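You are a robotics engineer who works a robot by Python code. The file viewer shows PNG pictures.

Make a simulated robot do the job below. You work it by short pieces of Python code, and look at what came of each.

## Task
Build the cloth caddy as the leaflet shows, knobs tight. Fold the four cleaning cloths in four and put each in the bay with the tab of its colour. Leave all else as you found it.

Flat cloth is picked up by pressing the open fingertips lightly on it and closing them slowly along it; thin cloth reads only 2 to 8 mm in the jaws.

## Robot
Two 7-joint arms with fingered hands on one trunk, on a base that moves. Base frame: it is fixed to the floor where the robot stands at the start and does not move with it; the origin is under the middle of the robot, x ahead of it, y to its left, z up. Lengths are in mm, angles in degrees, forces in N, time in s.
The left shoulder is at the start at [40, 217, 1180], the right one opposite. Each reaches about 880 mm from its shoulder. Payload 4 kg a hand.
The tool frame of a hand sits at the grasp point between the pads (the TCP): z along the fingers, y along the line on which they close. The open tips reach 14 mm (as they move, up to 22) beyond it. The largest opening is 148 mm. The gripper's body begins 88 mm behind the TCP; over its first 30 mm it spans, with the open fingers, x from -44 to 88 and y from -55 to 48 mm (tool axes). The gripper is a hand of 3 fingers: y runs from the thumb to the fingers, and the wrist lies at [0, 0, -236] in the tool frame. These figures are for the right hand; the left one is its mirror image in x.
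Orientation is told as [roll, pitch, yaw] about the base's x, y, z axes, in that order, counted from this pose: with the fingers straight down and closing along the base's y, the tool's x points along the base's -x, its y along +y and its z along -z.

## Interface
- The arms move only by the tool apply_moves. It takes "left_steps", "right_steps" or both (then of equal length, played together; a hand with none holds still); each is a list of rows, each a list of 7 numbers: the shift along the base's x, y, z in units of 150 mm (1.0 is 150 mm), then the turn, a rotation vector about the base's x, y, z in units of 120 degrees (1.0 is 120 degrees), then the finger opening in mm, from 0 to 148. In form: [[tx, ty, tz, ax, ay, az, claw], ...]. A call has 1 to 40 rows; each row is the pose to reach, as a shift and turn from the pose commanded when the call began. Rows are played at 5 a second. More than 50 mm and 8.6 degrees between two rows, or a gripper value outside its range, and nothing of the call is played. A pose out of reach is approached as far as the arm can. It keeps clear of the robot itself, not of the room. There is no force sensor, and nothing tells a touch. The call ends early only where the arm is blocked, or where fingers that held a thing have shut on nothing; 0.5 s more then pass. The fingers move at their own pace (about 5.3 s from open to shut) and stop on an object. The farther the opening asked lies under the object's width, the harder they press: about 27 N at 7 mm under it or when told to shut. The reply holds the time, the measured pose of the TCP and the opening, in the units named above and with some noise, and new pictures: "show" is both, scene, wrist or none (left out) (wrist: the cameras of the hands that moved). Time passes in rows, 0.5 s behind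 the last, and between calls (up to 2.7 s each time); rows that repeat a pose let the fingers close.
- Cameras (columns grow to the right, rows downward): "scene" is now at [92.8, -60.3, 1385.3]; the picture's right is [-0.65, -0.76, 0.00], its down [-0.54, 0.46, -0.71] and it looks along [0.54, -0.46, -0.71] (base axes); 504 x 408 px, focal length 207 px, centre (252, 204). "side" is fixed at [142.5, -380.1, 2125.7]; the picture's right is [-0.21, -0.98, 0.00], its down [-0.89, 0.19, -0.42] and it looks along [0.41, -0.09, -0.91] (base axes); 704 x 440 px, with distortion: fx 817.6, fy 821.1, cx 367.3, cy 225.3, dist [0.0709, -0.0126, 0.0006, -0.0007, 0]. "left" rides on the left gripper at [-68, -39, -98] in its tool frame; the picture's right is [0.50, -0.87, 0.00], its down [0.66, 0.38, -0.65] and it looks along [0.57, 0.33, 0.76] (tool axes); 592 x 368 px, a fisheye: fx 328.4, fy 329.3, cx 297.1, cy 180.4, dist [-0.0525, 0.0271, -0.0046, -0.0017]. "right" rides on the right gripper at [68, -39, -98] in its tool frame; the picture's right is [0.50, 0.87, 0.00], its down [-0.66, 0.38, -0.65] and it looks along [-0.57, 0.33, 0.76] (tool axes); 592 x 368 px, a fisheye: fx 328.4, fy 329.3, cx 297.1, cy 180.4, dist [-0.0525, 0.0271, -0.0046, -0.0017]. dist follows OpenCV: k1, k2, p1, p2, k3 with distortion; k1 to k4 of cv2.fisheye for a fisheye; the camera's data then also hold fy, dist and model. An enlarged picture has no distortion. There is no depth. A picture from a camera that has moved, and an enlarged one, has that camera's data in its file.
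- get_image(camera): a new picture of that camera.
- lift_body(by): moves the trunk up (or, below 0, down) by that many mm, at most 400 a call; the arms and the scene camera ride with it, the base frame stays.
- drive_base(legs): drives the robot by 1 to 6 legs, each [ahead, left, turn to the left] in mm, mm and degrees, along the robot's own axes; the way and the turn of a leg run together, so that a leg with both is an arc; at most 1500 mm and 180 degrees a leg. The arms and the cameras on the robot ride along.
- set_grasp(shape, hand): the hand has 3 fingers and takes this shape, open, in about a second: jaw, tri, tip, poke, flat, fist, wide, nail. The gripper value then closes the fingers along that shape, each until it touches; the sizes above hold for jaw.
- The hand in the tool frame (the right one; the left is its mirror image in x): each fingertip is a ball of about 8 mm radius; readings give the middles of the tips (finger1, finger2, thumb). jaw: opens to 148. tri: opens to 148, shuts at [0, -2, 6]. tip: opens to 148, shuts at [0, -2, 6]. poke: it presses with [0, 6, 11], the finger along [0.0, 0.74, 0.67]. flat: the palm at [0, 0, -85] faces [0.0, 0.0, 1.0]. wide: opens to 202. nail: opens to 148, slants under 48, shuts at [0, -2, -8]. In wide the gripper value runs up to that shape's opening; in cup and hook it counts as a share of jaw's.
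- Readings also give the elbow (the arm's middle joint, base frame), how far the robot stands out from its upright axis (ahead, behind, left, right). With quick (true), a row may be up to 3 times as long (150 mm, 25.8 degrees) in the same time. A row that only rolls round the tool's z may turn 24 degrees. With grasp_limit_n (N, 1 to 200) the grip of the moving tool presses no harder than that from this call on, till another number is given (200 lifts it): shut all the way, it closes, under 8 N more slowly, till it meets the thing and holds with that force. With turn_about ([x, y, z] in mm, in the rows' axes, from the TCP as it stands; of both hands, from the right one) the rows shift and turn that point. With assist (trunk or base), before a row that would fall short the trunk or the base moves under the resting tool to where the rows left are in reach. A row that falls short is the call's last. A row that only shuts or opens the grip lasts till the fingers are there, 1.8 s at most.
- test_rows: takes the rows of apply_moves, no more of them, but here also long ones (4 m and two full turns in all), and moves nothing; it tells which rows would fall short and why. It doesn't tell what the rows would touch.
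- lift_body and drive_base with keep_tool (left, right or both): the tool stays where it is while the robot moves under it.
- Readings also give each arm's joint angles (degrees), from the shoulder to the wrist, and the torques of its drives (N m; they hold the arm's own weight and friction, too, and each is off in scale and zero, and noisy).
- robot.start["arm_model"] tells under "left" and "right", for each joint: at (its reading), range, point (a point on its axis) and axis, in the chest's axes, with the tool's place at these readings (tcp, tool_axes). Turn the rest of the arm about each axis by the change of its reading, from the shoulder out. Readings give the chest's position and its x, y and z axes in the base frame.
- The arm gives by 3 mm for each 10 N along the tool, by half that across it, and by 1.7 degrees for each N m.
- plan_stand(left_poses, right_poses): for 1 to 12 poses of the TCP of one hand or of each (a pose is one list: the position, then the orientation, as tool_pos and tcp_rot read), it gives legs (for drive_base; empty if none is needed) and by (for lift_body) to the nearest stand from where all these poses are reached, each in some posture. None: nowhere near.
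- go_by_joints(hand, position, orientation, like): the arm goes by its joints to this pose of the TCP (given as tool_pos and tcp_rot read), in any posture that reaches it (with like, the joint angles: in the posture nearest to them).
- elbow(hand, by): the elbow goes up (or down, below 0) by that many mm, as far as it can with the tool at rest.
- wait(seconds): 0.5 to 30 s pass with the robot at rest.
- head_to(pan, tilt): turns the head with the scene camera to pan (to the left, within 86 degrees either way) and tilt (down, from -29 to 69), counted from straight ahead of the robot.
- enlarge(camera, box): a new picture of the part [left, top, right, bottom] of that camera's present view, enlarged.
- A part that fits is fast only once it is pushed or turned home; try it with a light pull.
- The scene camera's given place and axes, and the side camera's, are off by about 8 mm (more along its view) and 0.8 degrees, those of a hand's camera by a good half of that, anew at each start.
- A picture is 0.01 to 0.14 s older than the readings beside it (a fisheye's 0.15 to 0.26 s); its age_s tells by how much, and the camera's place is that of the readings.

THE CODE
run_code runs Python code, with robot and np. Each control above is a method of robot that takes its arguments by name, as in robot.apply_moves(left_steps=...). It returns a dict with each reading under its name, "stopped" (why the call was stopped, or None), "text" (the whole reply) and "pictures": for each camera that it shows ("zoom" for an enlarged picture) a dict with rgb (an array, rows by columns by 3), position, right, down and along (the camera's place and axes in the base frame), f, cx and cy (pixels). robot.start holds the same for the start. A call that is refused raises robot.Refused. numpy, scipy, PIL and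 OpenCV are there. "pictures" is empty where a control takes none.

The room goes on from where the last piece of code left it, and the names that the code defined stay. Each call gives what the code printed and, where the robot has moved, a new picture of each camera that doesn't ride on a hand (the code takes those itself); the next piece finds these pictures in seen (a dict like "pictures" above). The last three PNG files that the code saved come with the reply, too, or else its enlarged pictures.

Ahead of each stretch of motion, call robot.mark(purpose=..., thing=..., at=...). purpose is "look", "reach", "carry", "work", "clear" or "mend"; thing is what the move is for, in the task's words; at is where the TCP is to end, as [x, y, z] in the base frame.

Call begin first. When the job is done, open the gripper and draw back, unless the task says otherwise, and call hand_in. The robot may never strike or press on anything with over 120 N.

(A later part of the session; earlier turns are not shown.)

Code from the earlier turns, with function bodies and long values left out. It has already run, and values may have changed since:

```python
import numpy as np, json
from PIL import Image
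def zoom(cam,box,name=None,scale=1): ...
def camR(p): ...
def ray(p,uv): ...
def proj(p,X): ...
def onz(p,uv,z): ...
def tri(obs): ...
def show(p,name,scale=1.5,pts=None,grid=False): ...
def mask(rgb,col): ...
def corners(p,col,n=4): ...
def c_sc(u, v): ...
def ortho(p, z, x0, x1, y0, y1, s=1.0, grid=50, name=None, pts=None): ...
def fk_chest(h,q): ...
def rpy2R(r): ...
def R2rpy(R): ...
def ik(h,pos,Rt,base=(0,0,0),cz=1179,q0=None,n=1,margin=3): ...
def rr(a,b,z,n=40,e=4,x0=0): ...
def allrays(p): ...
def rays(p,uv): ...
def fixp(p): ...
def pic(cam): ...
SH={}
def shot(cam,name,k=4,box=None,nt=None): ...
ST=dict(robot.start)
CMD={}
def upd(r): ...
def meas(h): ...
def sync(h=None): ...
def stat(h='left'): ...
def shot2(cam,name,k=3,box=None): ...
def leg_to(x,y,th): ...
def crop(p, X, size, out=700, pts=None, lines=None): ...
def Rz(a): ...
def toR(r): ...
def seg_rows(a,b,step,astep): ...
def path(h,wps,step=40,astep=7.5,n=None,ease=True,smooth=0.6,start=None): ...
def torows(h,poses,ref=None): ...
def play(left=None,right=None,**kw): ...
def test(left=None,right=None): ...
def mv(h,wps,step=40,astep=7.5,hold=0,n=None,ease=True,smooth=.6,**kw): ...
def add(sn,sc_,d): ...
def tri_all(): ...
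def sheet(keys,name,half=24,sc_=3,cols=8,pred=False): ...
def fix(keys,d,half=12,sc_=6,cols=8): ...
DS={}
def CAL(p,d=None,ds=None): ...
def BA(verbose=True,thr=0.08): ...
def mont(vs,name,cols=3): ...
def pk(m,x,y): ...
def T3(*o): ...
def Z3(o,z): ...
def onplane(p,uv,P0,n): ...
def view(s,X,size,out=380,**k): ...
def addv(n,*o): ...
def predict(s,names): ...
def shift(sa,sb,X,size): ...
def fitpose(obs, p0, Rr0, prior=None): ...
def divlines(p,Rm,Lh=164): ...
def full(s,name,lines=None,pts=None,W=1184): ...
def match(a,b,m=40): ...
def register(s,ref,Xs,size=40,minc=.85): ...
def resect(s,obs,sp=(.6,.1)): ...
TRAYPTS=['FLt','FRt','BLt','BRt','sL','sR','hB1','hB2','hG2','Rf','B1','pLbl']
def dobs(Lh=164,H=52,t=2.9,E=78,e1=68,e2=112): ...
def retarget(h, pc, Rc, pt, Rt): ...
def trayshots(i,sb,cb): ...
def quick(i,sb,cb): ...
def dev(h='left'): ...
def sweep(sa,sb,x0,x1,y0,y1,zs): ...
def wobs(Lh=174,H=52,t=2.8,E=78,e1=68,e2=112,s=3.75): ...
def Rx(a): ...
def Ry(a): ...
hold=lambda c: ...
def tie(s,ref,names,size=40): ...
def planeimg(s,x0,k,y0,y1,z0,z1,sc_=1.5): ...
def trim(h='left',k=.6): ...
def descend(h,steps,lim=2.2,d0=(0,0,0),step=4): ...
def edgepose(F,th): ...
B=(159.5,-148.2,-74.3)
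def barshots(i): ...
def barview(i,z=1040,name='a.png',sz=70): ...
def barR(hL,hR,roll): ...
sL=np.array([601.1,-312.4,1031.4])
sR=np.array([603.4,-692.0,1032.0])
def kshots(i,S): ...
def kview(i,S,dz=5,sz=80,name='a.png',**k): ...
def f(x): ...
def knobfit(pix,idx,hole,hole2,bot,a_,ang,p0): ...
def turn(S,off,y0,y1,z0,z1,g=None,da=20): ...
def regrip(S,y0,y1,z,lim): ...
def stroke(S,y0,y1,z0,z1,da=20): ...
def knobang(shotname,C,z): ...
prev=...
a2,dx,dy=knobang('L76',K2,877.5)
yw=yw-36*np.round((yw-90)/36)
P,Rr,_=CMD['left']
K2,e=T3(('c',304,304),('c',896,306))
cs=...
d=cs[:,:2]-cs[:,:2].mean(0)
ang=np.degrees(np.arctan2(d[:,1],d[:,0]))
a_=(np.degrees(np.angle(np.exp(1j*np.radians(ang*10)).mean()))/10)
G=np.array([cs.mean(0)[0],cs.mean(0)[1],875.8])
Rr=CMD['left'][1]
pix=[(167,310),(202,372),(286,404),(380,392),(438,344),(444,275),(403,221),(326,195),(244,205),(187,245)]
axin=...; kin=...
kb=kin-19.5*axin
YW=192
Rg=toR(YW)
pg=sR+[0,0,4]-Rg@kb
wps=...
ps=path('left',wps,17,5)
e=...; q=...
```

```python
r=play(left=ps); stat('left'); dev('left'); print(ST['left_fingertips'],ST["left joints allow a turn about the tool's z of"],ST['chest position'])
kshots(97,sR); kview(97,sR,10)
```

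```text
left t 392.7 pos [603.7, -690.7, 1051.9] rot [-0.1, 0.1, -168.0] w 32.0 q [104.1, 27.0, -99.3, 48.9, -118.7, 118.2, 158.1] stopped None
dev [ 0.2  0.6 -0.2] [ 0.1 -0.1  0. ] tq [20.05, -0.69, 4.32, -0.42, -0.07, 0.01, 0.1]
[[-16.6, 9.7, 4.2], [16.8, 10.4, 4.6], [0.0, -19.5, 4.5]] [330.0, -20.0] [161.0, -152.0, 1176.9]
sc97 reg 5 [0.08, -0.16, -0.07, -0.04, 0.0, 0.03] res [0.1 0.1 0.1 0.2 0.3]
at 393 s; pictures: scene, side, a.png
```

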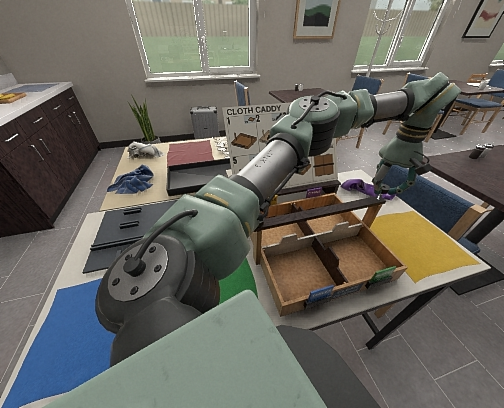

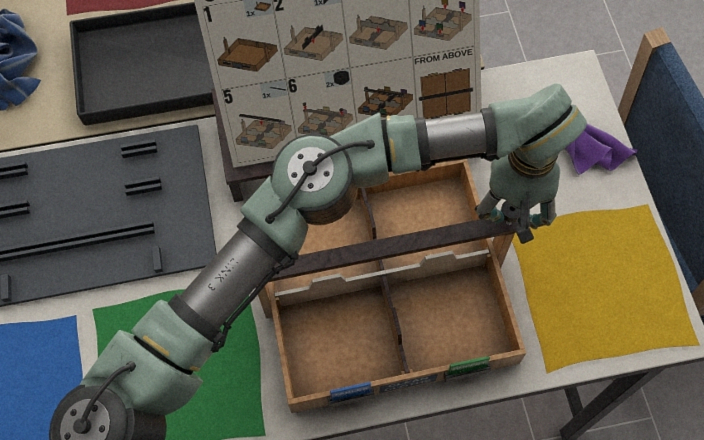

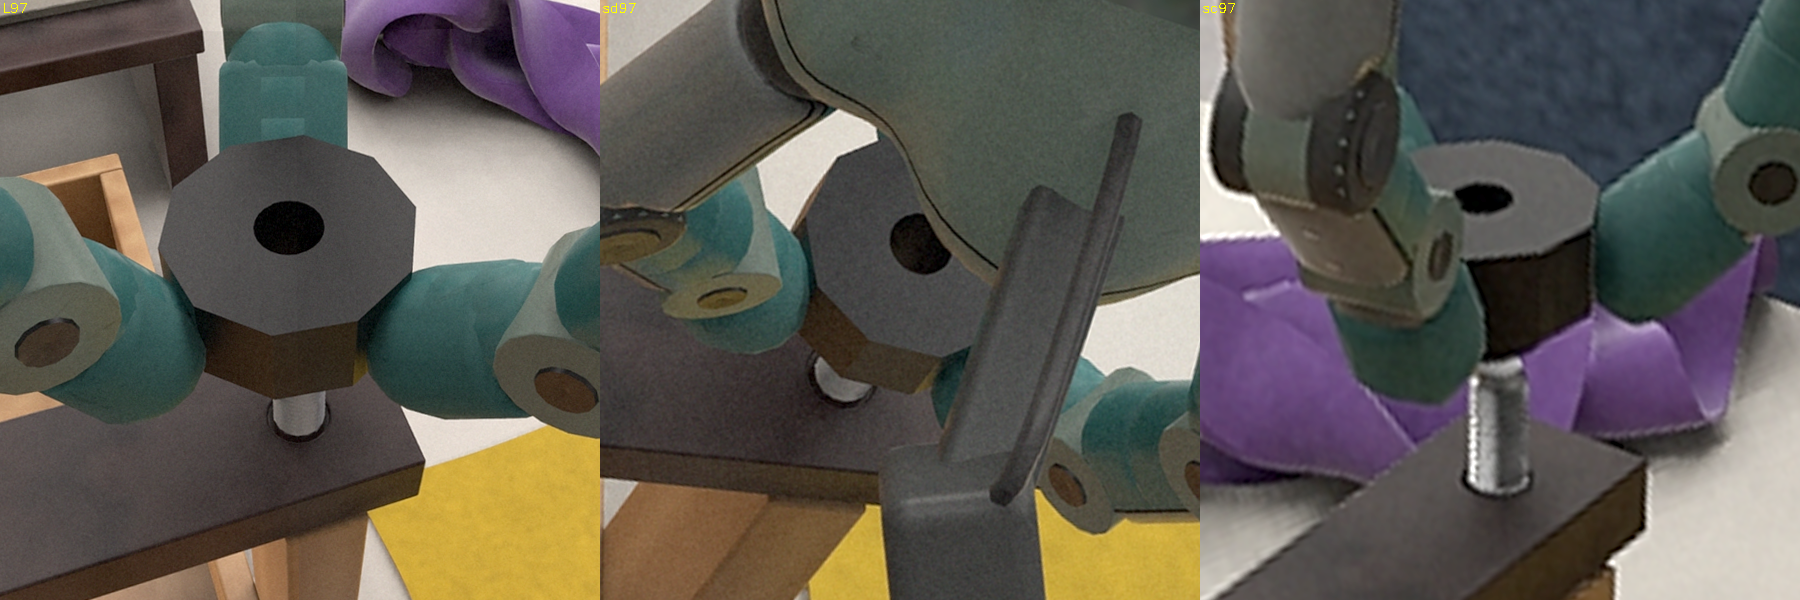

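```python
kt,e=T3(('a',920,244),('a',1483,198)); sb,e2=T3(('a',843,375),('a',1499,481)); print(kt,e,sb,e2,kt-sb)
print(T3(('a',289,228),('a',920,244),('a',1483,198)),T3(('a',300,414),('a',843,375),('a',1499,481)))
for a,b in (((289,228),(300,414)),((920,244),(843,375)),((1483,198),(1499,481))):
    print(Z3(('a',)+a,kt[2])-Z3(('a',)+b,sb[2]))
Image.new('RGB',(8,8)).save('t.png')
```

```text
[ 604.83 -690.15 1057.86] [0.1, 0.1] [ 603.74 -692.5  1013.07] [0.1, 0.1] [ 1.08  2.35 44.8 ]
(array([ 604.78, -690.65, 1056.93]), [1.1, 0.5, 0.7]) (array([ 603.27, -692.11, 1013.3 ]), [0.6, 0.4, 0.3])
[-0.17  1.47 44.8 ]
[ 1.22  2.4  44.8 ]
[ 0.92  2.33 44.8 ]
at 393 s; pictures: t.png
```

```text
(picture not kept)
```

```python
robot.mark(purpose='work',thing='second knob (screw it on the right stud)',at=[602.7,-693.4,1030])
P=CMD['left'][0].copy()
r=mv('left',[(P+[-.8,-2.1,-1.5],None,None,2),(P+[-.8,-2.1,-9],None,None,3)],smooth=0); d_=dev('left')
if d_[2]<1: ok=descend('left',[9.5,13],lim=0.9,step=3)
print(ST['left_fingertips'])
kshots(98,sR); kview(98,sR,0)
```

```text
left t 394.5 pos [602.5, -692.7, 1043.5] rot [-0.1, 0.1, -168.0] w 32.0 q [103.1, 26.8, -99.0, 48.8, -118.7, 117.3, 158.8] stopped None
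dev [-0.2  0.7  0.4] [ 0.1 -0.1  0. ] tq [20.6, 0.13, 4.91, -0.9, -0.15, -0.12, -0.09]
left t 396.1 pos [602.7, -692.4, 1034.0] rot [-0.1, 0.1, -168.0] w 32.0 q [102.1, 27.3, -98.5, 49.7, -118.8, 116.2, 159.7] stopped None
dev [-0.   1.   0.4] [ 0.1 -0.1  0. ] tq [19.7, 0.58, 4.95, -0.82, -0.36, -0.26, 0.09]
left t 396.9 pos [602.2, -692.4, 1031.7] rot [-0.1, 0.0, -168.0] w 32.0 q [101.9, 27.3, -98.4, 49.8, -118.8, 115.9, 160.0] stopped None
dev [-0.5  1.   1.6] [ 0.1  0.  -0. ] tq [18.85, 0.2, 4.67, -0.81, -0.44, -0.3, 0.11]
[[-16.6, 9.7, 4.2], [16.8, 10.4, 4.6], [0.0, -19.5, 4.5]]
sc98 reg 5 [0.13, -0.03, 0.04, -0.05, 0.01, 0.02] res [0.1 0.2 0.2 0.2 0.2]
at 397 s; pictures: scene, side, a.png
```

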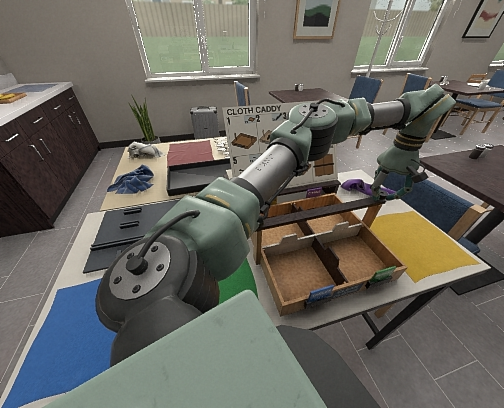

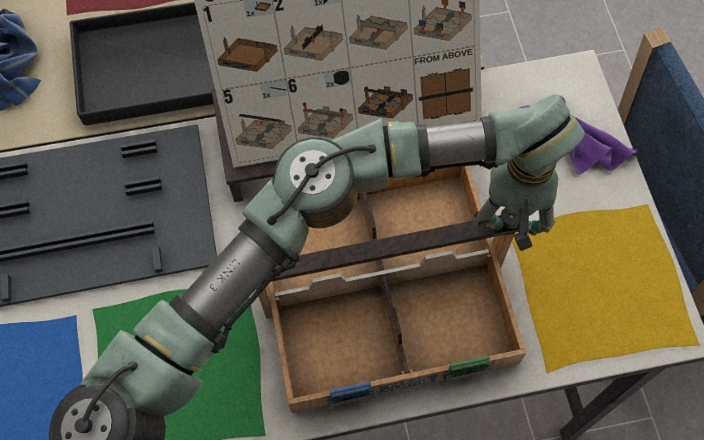

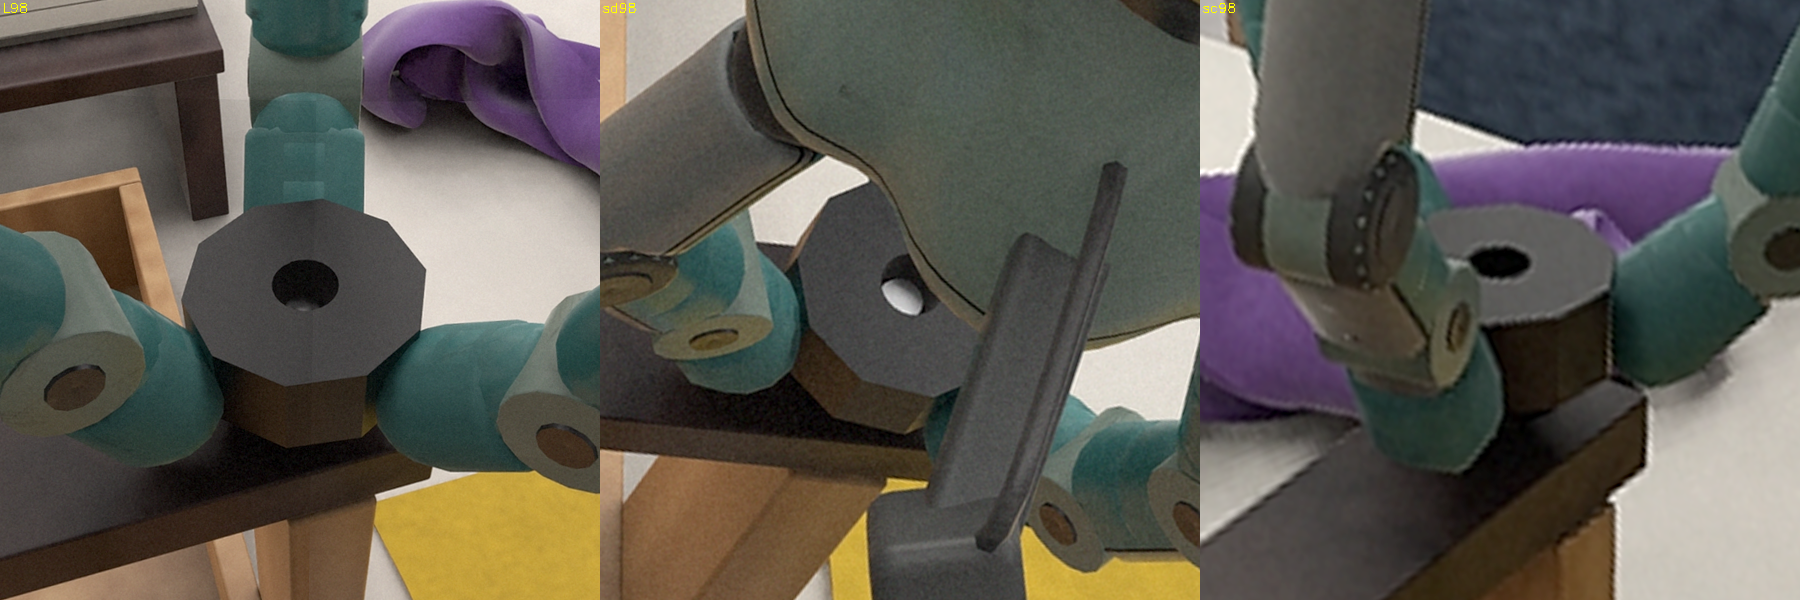

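```python
off=np.array([-.2,.9]); p,Rm=meas('left'); S=(p+Rm@np.r_[off,0])[:2]-[0,.4]; print(S)
stroke(S,192,-130,1029.8,1028.8); print(ST['left_fingertips'])
shot2('left','L99',3)
if ST['left_tool_pos'][2]<1031.1 and abs(ST['left_joint torques'][6])<.25:
    regrip(S,-130,194,1030.5,20)
    stroke(S,194,-130,1029.7,1028.6); print(ST['left_fingertips'])
kshots(100,sR); kview(100,sR,0)
```

```text
[ 602.19 -693.72]
left t 401.2 pos [601.5, -692.8, 1030.4] rot [0.1, -0.2, -130.1] w 32.0 q [108.4, 25.6, -117.0, 50.3, -98.2, 104.4, -158.3] stopped None
dev [-0.1  0.2  1.6] [-0.2  0.1 -0.1] tq [17.74, -1.38, 2.91, -1.55, 0.0, 0.01, -0.07]
[[-16.6, 9.7, 4.2], [17.9, 9.9, 3.4], [0.0, -19.5, 4.5]]
open 39.5
left t 407.4 pos [601.8, -692.2, 1030.1] rot [-0.4, 0.0, -166.1] w 33.0 q [101.7, 27.3, -98.4, 50.0, -118.8, 116.1, 162.0] stopped None
[[-17.3, 9.2, 4.7], [17.0, 9.7, 4.2], [-0.4, -18.7, 3.3]]
left t 411.7 pos [600.8, -692.7, 1028.9] rot [0.1, 0.0, -130.0] w 33.2 q [108.3, 25.7, -117.0, 50.9, -98.3, 104.1, -157.7] stopped None
dev [-0.8  0.3  0.3] [-0.1 -0.1  0. ] tq [19.42, -1.35, 4.16, -2.76, -0.26, 0.08, -0.12]
[[-17.3, 9.2, 4.7], [17.0, 9.7, 4.2], [-0.5, -18.9, 3.4]]
sc100 reg 5 [0.09, -0.12, -0.11, -0.03, -0.01, 0.01] res [0.1 0.1 0.1 0.2 0.3]
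at 412 s; pictures: scene, side, a.png
```

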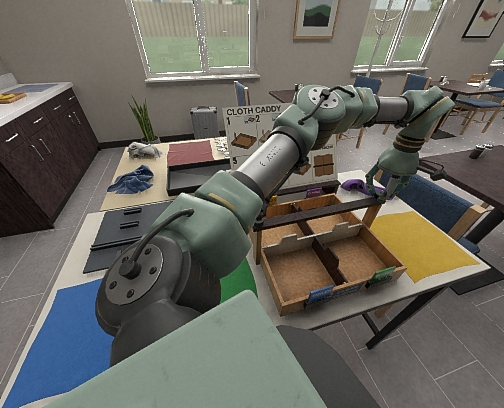

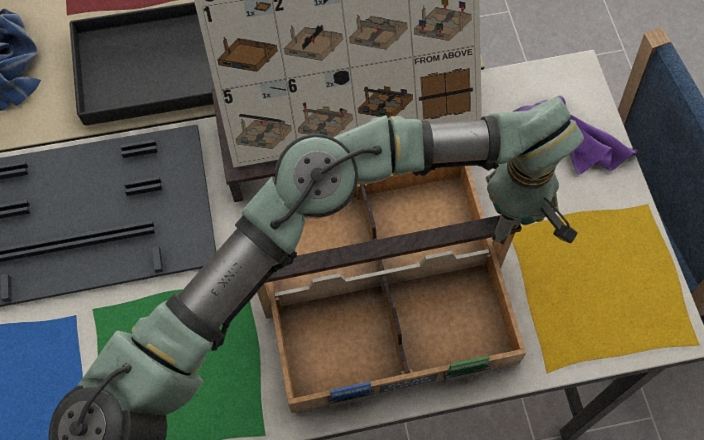

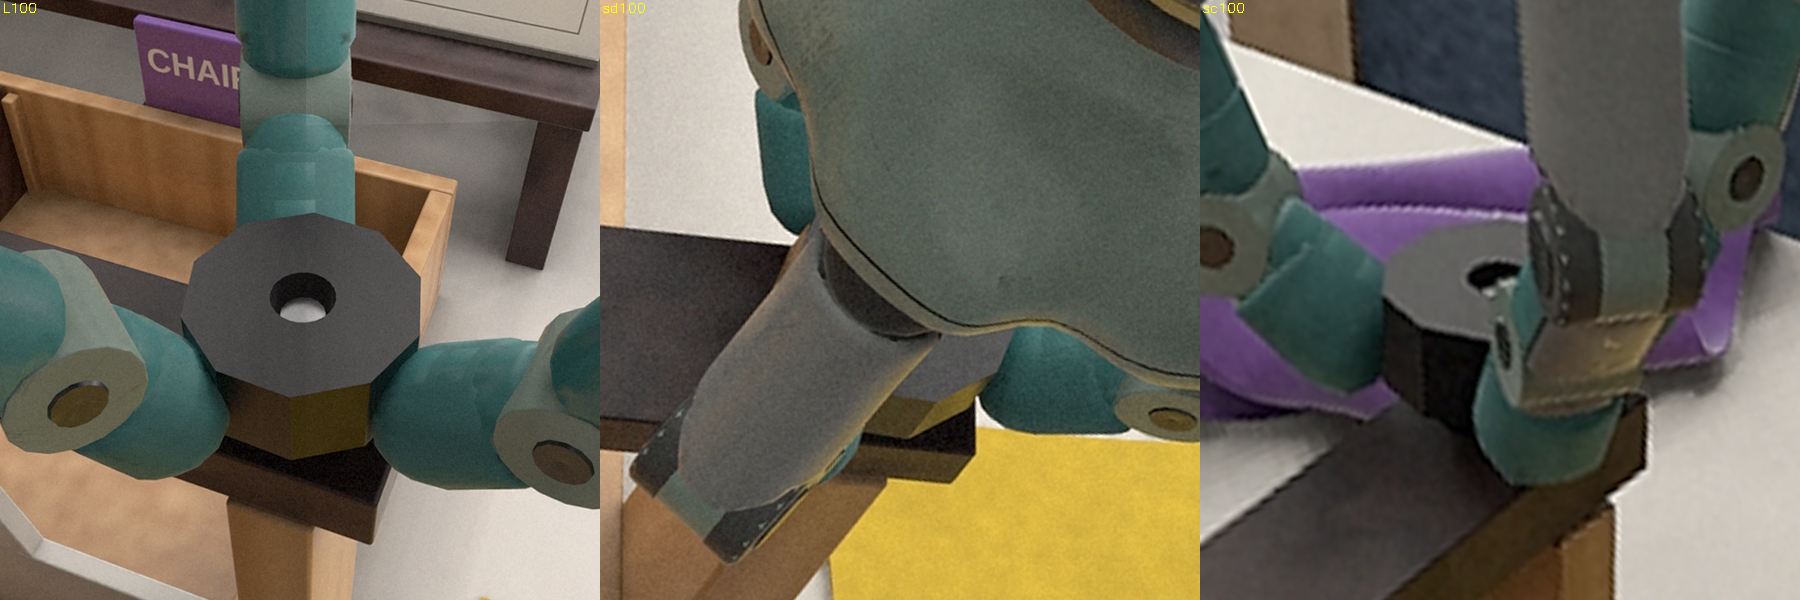

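```python
off=np.array([.1,1.2]); S=np.array([602.0,-693.6])
regrip(S,-130,194,1029.6,200)
stroke(S,194,-130,1029.3,1028.2); YW=-130; print(ST['left_fingertips'])
if abs(ST['left_joint torques'][6])<.25:
    regrip(S,-130,194,1029.0,200); YW=194
    for y1 in (24,-26):
        stroke(S,YW,y1,CMD['left'][0][2],1028.6-(194-y1)/360*1.25,da=15); YW=y1; print(ST['left_fingertips'])
        if abs(ST['left_joint torques'][6])>.4: break
kshots(101,sR); kview(101,sR,0); prev=knobang('L101',sR,1033.4)[0]; print(YW,prev)
```

```text
open 44.5
left t 418.3 pos [601.4, -692.2, 1028.7] rot [-0.2, 0.0, -166.2] w 33.0 q [102.7, 27.4, -100.9, 50.5, -115.9, 114.2, 163.0] stopped None
[[-17.6, 9.4, 4.6], [18.5, 10.7, 3.8], [0.5, -18.0, 2.8]]
left t 422.6 pos [600.6, -693.2, 1027.7] rot [-0.3, 0.2, -129.8] w 33.0 q [108.4, 25.2, -117.9, 50.0, -97.4, 104.4, -158.3] stopped None
dev [-0.4 -0.3 -0.5] [0.3 0.1 0.2] tq [21.05, -1.04, 4.1, -2.88, -0.24, 0.3, -0.13]
[[-17.1, 10.5, 4.1], [18.5, 10.7, 3.8], [0.5, -18.0, 2.8]]
open 43.0
left t 429.6 pos [602.1, -692.2, 1028.1] rot [0.0, -0.1, -166.1] w 31.5 q [102.7, 27.7, -101.1, 51.0, -115.4, 113.5, 163.6] stopped None
[[-17.7, 10.7, 3.7], [18.8, 11.6, 4.0], [-0.3, -17.6, 4.8]]
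left t 432.9 pos [603.6, -693.6, 1027.6] rot [0.0, -0.3, 24.3] w 31.5 q [106.5, 25.8, -112.5, 49.5, -103.5, 107.3, -5.0] stopped None
dev [ 1.   1.1 -0.4] [ 0.1 -0.3  0.3] tq [22.56, -2.1, 5.03, -1.71, 0.06, -0.67, -0.24]
[[-15.8, 11.8, 3.8], [18.9, 9.2, 4.2], [0.0, -19.2, 4.1]]
left t 434.6 pos [602.1, -695.1, 1027.6] rot [0.0, 0.0, -25.2] w 31.0 q [107.2, 25.8, -114.4, 49.8, -101.0, 105.8, -53.9] stopped None
dev [ 0.5 -0.4 -0.2] [0.  0.  0.8] tq [21.41, -1.28, 4.78, -1.3, -0.08, 0.05, -0.55]
[[-13.5, 9.6, 2.8], [23.2, 5.2, 5.7], [0.1, -18.6, 3.0]]
sc101 reg 5 [-0.04, -0.73, -1.05, -0.39, 0.11, 0.44] res [2.  0.3 1.3 0.9 0.5]
-26 24
at 435 s; pictures: scene, side, a.png
```

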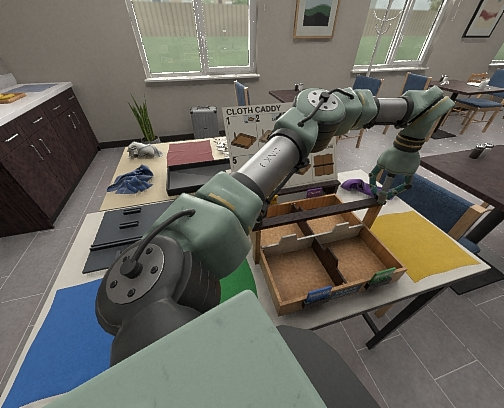

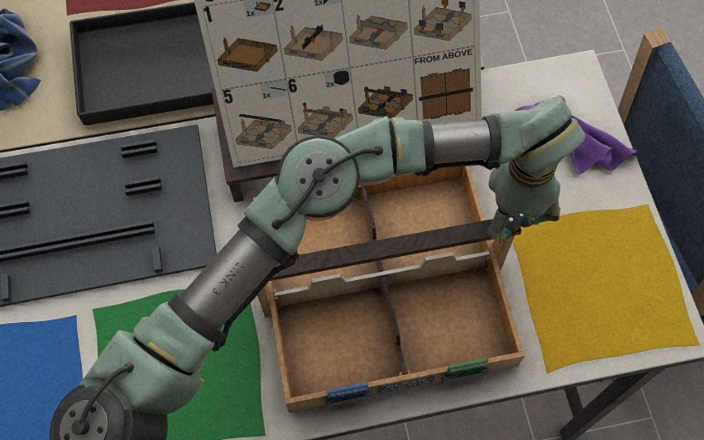

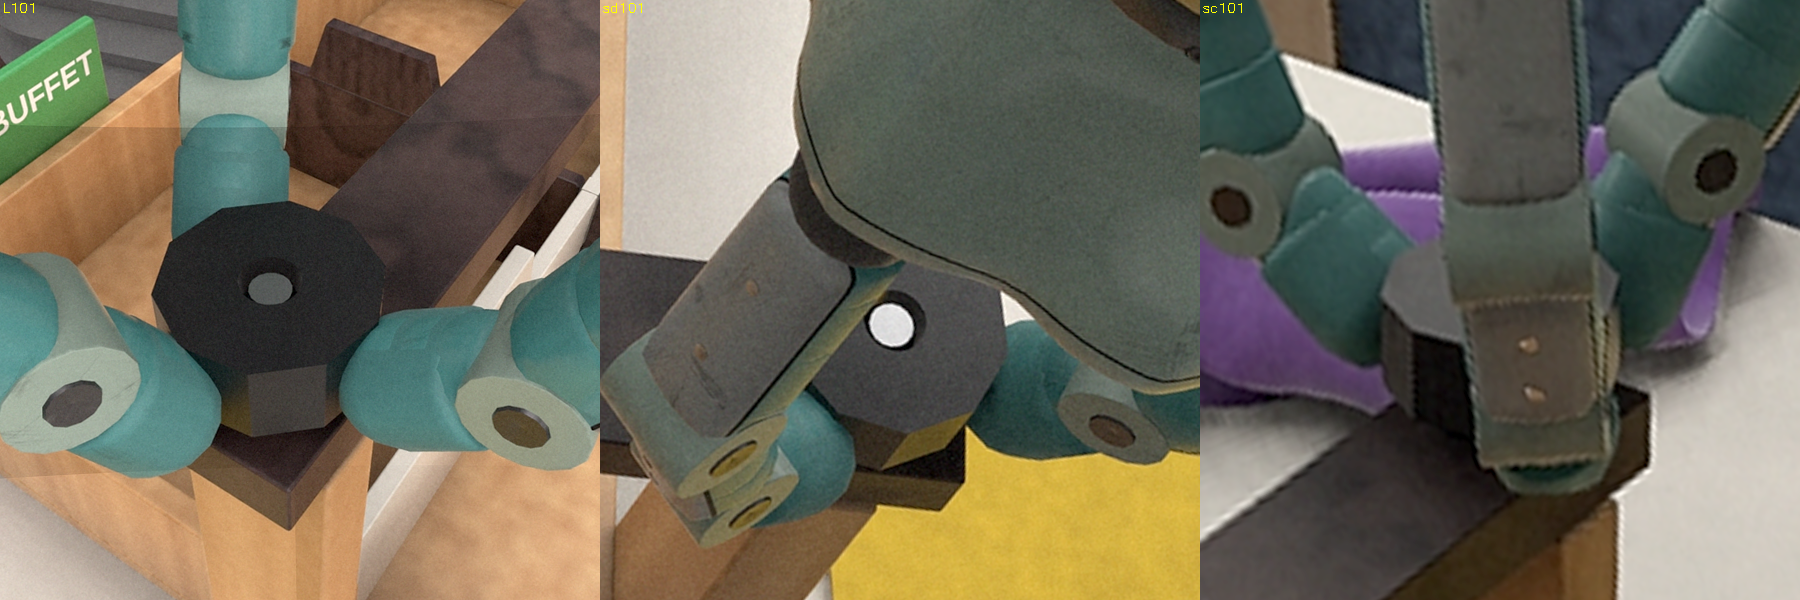

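```python
shot2('side','sdT3',4,[240,140,545,420])
print(TRAYPTS)
for nm,X in (('FL',[429,-321,911]),('FR',[431,-685.5,911]),('green',[427,-593,940]),('blue',[425,-413,940])):
    print(nm,shift('sd66' if nm=='blue' else 'sd57','sdT3',np.array(X,float),50))
sR2=Z3(('a',891,326),1031.7); print(sR2, Z3(('a',270,288),1031.7))
p,Rm=meas('left'); print(p, Rm.T@(sR2-p))
o=ortho(CAL(SH['sdT3']),911,400,800,-720,-290,2.4,20,'b.png')
```

```text
['FLt', 'FRt', 'BLt', 'BRt', 'sL', 'sR', 'hB1', 'hB2', 'hG2', 'Rf', 'B1', 'pLbl']
FL [1.35, 3.59, 0.96]
FR [-3.24, 3.6, 0.98]
green [-2.36, 3.25, 0.97]
blue [-0.47, 4.19, 0.96]
[ 599.59 -690.91 1031.7 ] [ 598.78 -692.25 1031.7 ]
[ 602.1 -695.1 1027.6] [ 4.06  2.72 -4.1 ]
at 435 s; pictures: b.png
```

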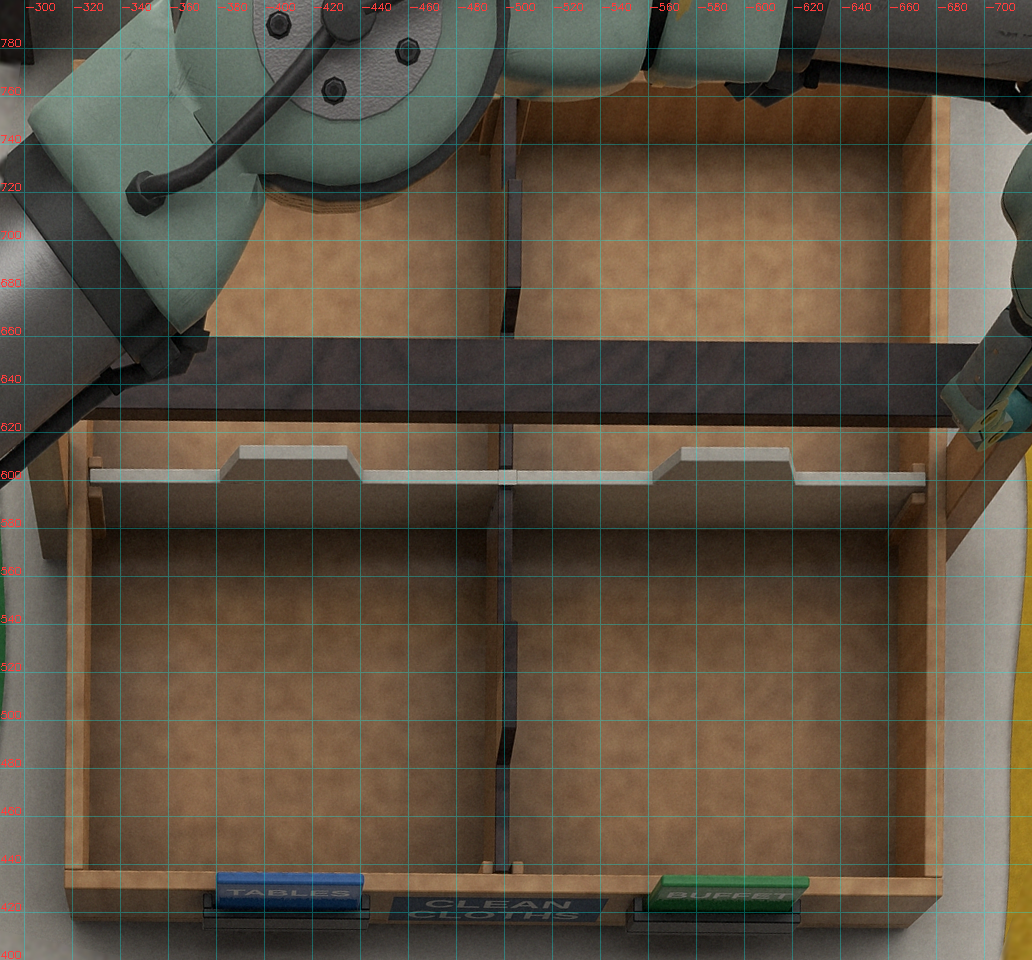

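```python
S=np.array([598.2,-692.4]); off=np.array([.1,1.2])
regrip(S,-26,10,1028.8,200); YW=10
def knobstate(i):
    shot2('left','L%d'%i,3); s=CAL(SH['L%d'%i]); v=view('L%d'%i,sR2,30,300,up=[1,0,0])
    shot2('side','sdT4',3,[440,330,545,400]); sh=shift('sdT3','sdT4',np.array([428,-682,911.]),50)
    C=sR2+[sh[0],0,0]; print('knob',knobang('L%d'%i,C+[-.5,-.7,0],1033.4),'tray FR shift',sh,ST['left_fingertips'])
knobstate(102)
for i,y1 in enumerate((-15,-32)):
    stroke(S,YW,y1,1026.5,1026.2,da=7); YW=y1; knobstate(103+i)
kshots(105,sR2); kview(105,sR2,0)
```

```text
open 43.2
Traceback (most recent call last):
  File "code178", line 2, in <module>
    regrip(S,-26,10,1028.8,200); YW=10
    ~~~~~~^^^^^^^^^^^^^^^^^^^^^
  File "code161", line 5, in regrip
    play(left=turn(S,off,y0,y1,z,z,44.,23)); P,Rr,_=CMD['left']
    ~~~~^^^^^^^^^^^^^^^^^^^^^^^^^^^^^^^^^^^
  File "code19", line 47, in play
    r=upd(robot.apply_moves(show='none',**args,**kw))
          ~~~~~~~~~~~~~~~~~^^^^^^^^^^^^^^^^^^^^^^^^^
Refused: row 1 steps farther than a row can; nothing moved
at 436 s; pictures: scene, side
```

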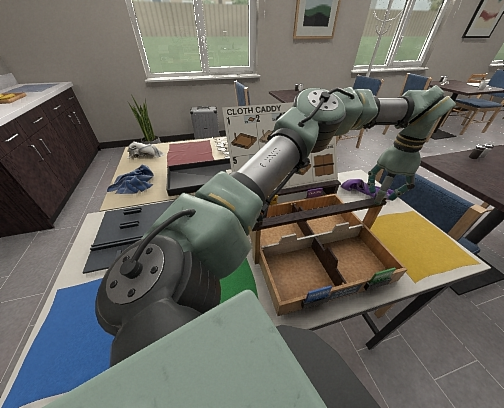

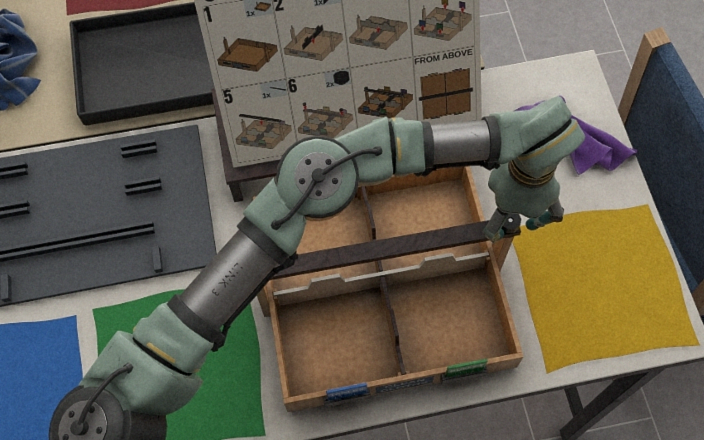

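```python
def knobstate(i):
    shot2('left','L%d'%i,3)
    shot2('side','sdT4',3,[440,330,545,400]); sh=shift('sdT3','sdT4',np.array([428,-682,911.]),50)
    C=sR2+[sh[0],0,0]; print('knob',knobang('L%d'%i,C+[-.5,-.7,0],1033.4),'tray FR shift',sh,ST['left_fingertips'])
knobstate(102)
play(left=turn(S,off,-26,10,1028.8,1028.8,44.,8)); P,Rr,_=CMD['left']
play(left=[[P,Rr,33.],[P,Rr,14.]],grasp_limit_n=200); stat('left'); YW=10
knobstate(102)
for i,y1 in enumerate((-15,-32)):
    stroke(S,YW,y1,1026.5,1026.2,da=7); YW=y1; knobstate(103+i)
kshots(105,sR2); DS.pop('sc105',None); kview(105,sR2,0)
```

```text
knob (6, np.float64(-0.5), np.float64(0.5)) tray FR shift [-0.86, 1.99, 1.0] [[-24.7, 14.3, 5.9], [24.8, 13.6, 5.8], [-0.9, -29.6, 5.8]]
left t 439.1 pos [597.8, -692.4, 1028.3] rot [0.3, 0.0, 9.8] w 33.0 q [106.9, 25.9, -113.1, 50.5, -102.5, 106.9, -18.5] stopped None
knob (4, np.float64(0.5), np.float64(0.5)) tray FR shift [-0.87, 1.98, 1.0] [[-17.9, 9.3, 4.2], [19.0, 9.2, 4.0], [0.4, -18.0, 2.6]]
left t 440.8 pos [599.0, -692.7, 1027.7] rot [0.2, 0.2, -14.4] w 32.5 q [107.1, 25.7, -114.1, 50.2, -101.3, 106.2, -42.7] stopped None
dev [1.  0.9 1.5] [0.2 0.1 0.6] tq [18.71, -2.85, 3.9, -0.48, 0.24, -0.41, -0.54]
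knob (4, np.float64(0.0), np.float64(0.5)) tray FR shift [-0.87, 2.01, 0.99] [[-13.5, 14.9, 3.1], [20.9, 5.5, 4.1], [0.4, -18.0, 2.6]]
left t 442.3 pos [598.4, -694.3, 1027.3] rot [-0.1, 0.1, -30.7] w 32.8 q [107.4, 25.9, -114.5, 50.7, -100.6, 105.5, -58.6] stopped None
dev [ 0.8 -0.8  1.1] [-0.   0.1  1.3] tq [18.5, -1.51, 4.09, 0.01, 0.31, 0.42, -0.74]
knob (30, np.float64(-0.5), np.float64(0.5)) tray FR shift [-0.87, 1.99, 1.0] [[-17.0, 4.3, 3.3], [20.2, 9.5, 5.2], [-0.5, -16.8, 2.9]]
sc105 reg 5 [-0.08, -0.69, -1.54, -0.57, 0.18, 0.6] res [3.2 0.3 1.7 0.9 0.6]
at 442 s; pictures: scene, side, a.png
```

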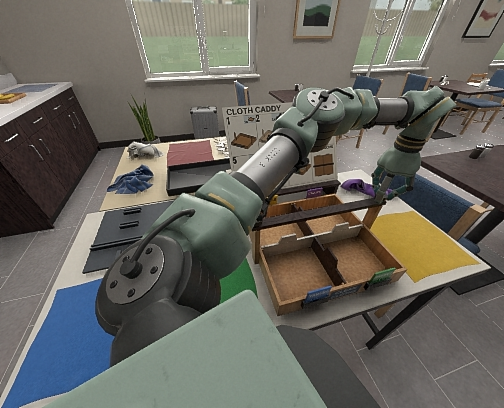

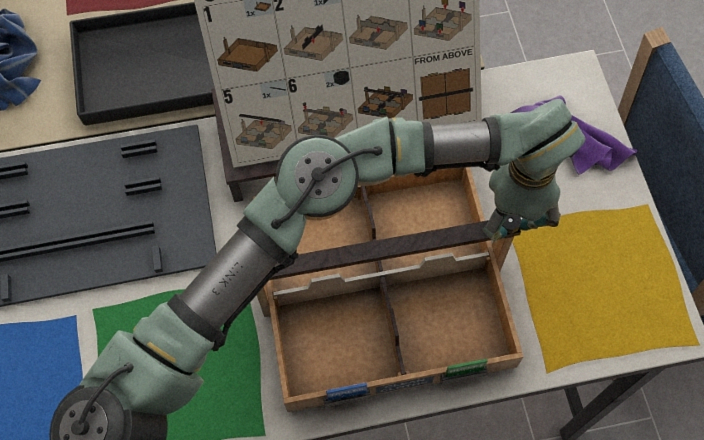

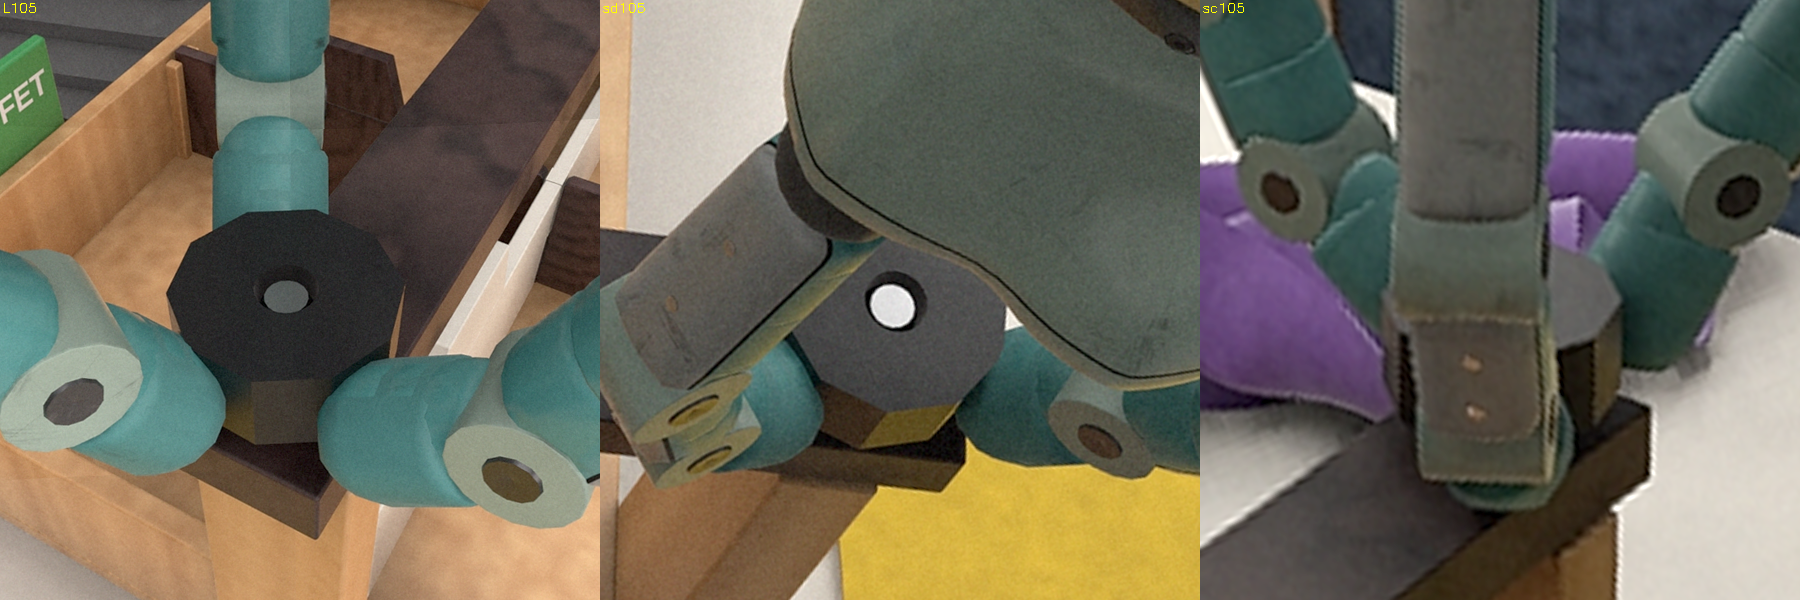

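```python
for i,y1 in enumerate((-50,)):
    stroke(S,YW,y1,1026.2,1026.0,da=7); YW=y1; knobstate(106+i)
kview(105,sR2,0); mont([view('L105',sR2,70,500,up=[1,0,0]),view('L106',sR2,70,500,up=[1,0,0])],'a.png',2)
```

```text
left t 443.8 pos [594.9, -693.6, 1027.5] rot [-0.1, 0.0, -49.2] w 32.5 q [107.6, 25.7, -115.1, 51.2, -100.0, 105.0, -76.4] stopped None
dev [-2.4 -0.4  1.5] [-0.1  0.1  0.8] tq [18.57, -0.33, 3.42, -1.87, -0.56, -0.16, -0.53]
knob (28, np.float64(-0.5), np.float64(0.5)) tray FR shift [-0.88, 2.07, 0.99] [[-17.7, 10.6, 4.2], [18.8, 6.3, 3.9], [0.2, -15.8, 1.5]]
at 444 s; pictures: scene, side, a.png
```

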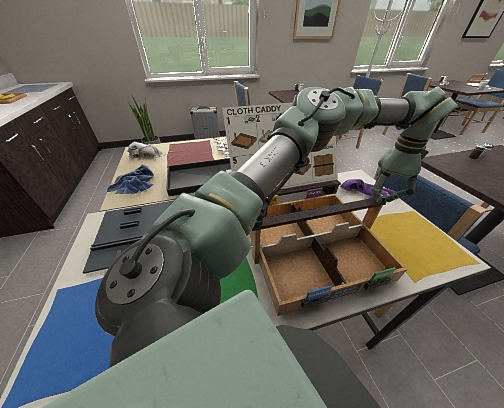

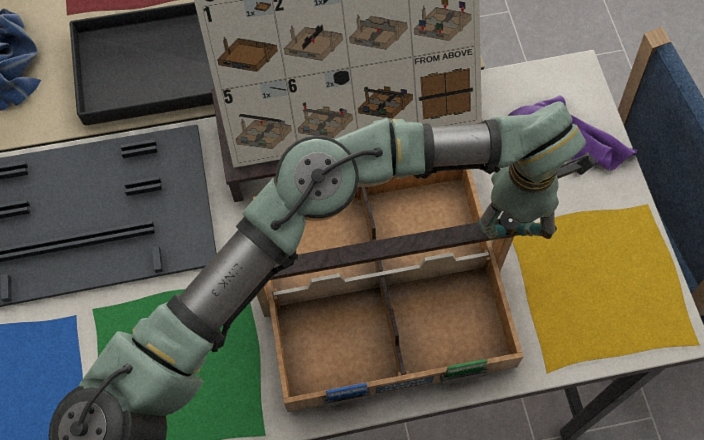

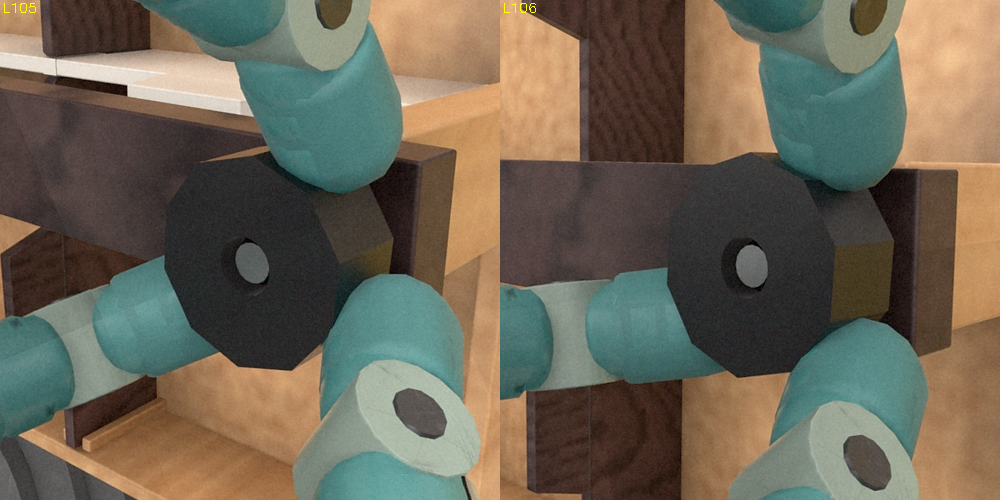

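```python
for i,y1 in enumerate((-70,)):
    stroke(S,YW,y1,1026.0,1026.0,da=7); YW=y1; knobstate(107+i)
mont([view('L106',sR2,70,500,up=[1,0,0]),view('L107',sR2,70,500,up=[1,0,0])],'a.png',2)
```

```text
left t 445.3 pos [595.3, -692.9, 1026.5] rot [0.1, 0.1, -69.1] w 30.8 q [107.9, 25.7, -115.9, 51.5, -99.3, 104.6, -96.0] stopped None
dev [-1.8  0.   0.5] [ 0.1 -0.1  0.9] tq [20.05, 0.36, 3.68, -1.57, -0.54, -0.09, -0.48]
knob (5, np.float64(-1.5), np.float64(2.0)) tray FR shift [3.45, 2.92, 1.0] [[-19.2, 8.6, 3.7], [19.7, 4.0, 2.8], [0.3, -12.9, 0.4]]
at 445 s; pictures: scene, side, a.png
```

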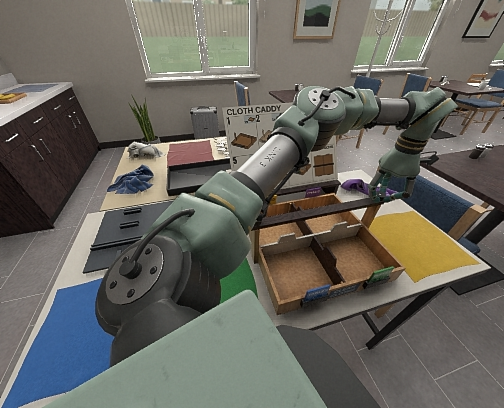

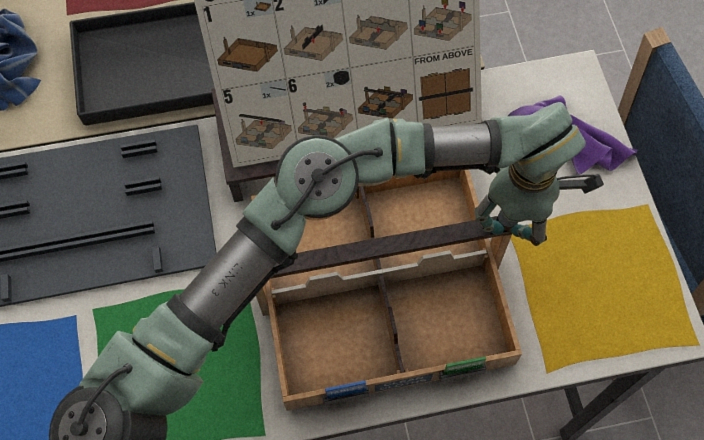

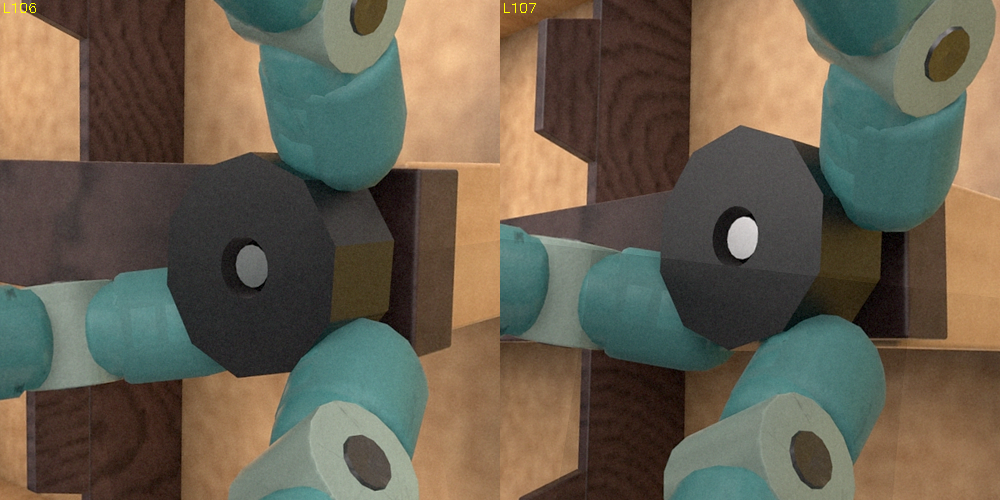

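```python
robot.mark(purpose='clear',thing='second knob',at=[560,-560,1110])
P,Rr,_=CMD['left']
C_=np.array([sR2[0]+3,sR2[1]+3,1029.])
play(left=[[(P+C_)/2,Rr,40.],[C_,Rr,50.]]); stat('left')
shot2('left','L108',3)
Bn=(110,-20,0)
def tobase(p,Rm,b_from,b_to):
    """pose now (robot at b_from) that becomes (p,Rm) once the robot stands at b_to"""
    Rd=Rz(b_from[2]-b_to[2]); return np.r_[b_from[:2],0]+Rd@(np.array(p,float)-np.r_[b_to[:2],0]),Rd@Rm
for yw in (-90,-45,0,45,90,135,180):
    out=[]
    for h,ps_ in (('left',[(430,222,868),(640,220,868),(530,220,990),(430,-55,868),(640,-58,868)]),('right',[(430,22,868),(635,15,868),(530,20,990),(428,-252,868),(632,-260,868)])):
        q=None; es=[]
        for p_ in ps_:
            o=min(ik(h,p_,toR(yw if h=='left' else -yw),Bn,1179,ST[h+'_joint angles'],4,3),key=lambda o:o[0]); es.append(round(o[0]))
        out.append(es)
    print(yw,out)
mont([view('L108',C_,80,500,up=[1,0,0])],'a.png',1)
```

```text
left t 446.6 pos [603.1, -687.2, 1029.3] rot [0.1, 0.1, -69.8] w 52.5 q [108.4, 26.8, -116.1, 52.4, -99.4, 104.8, -97.1] stopped None
-90 [[0, 0, 0, 0, 0], [0, 0, 93, 0, 0]]
-45 [[0, 0, 0, 0, 0], [0, 0, 0, 0, 0]]
0 [[0, 0, 0, 0, 0], [0, 83, 0, 0, 0]]
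45 [[0, 0, 0, 0, 0], [0, 0, 0, 0, 0]]
90 [[0, 0, 0, 0, 0], [0, 83, 0, 0, 0]]
135 [[0, 0, 0, 0, 0], [0, 0, 0, 0, 0]]
180 [[0, 0, 0, 0, 0], [32, 0, 130, 0, 0]]
at 447 s; pictures: scene, side, a.png
```

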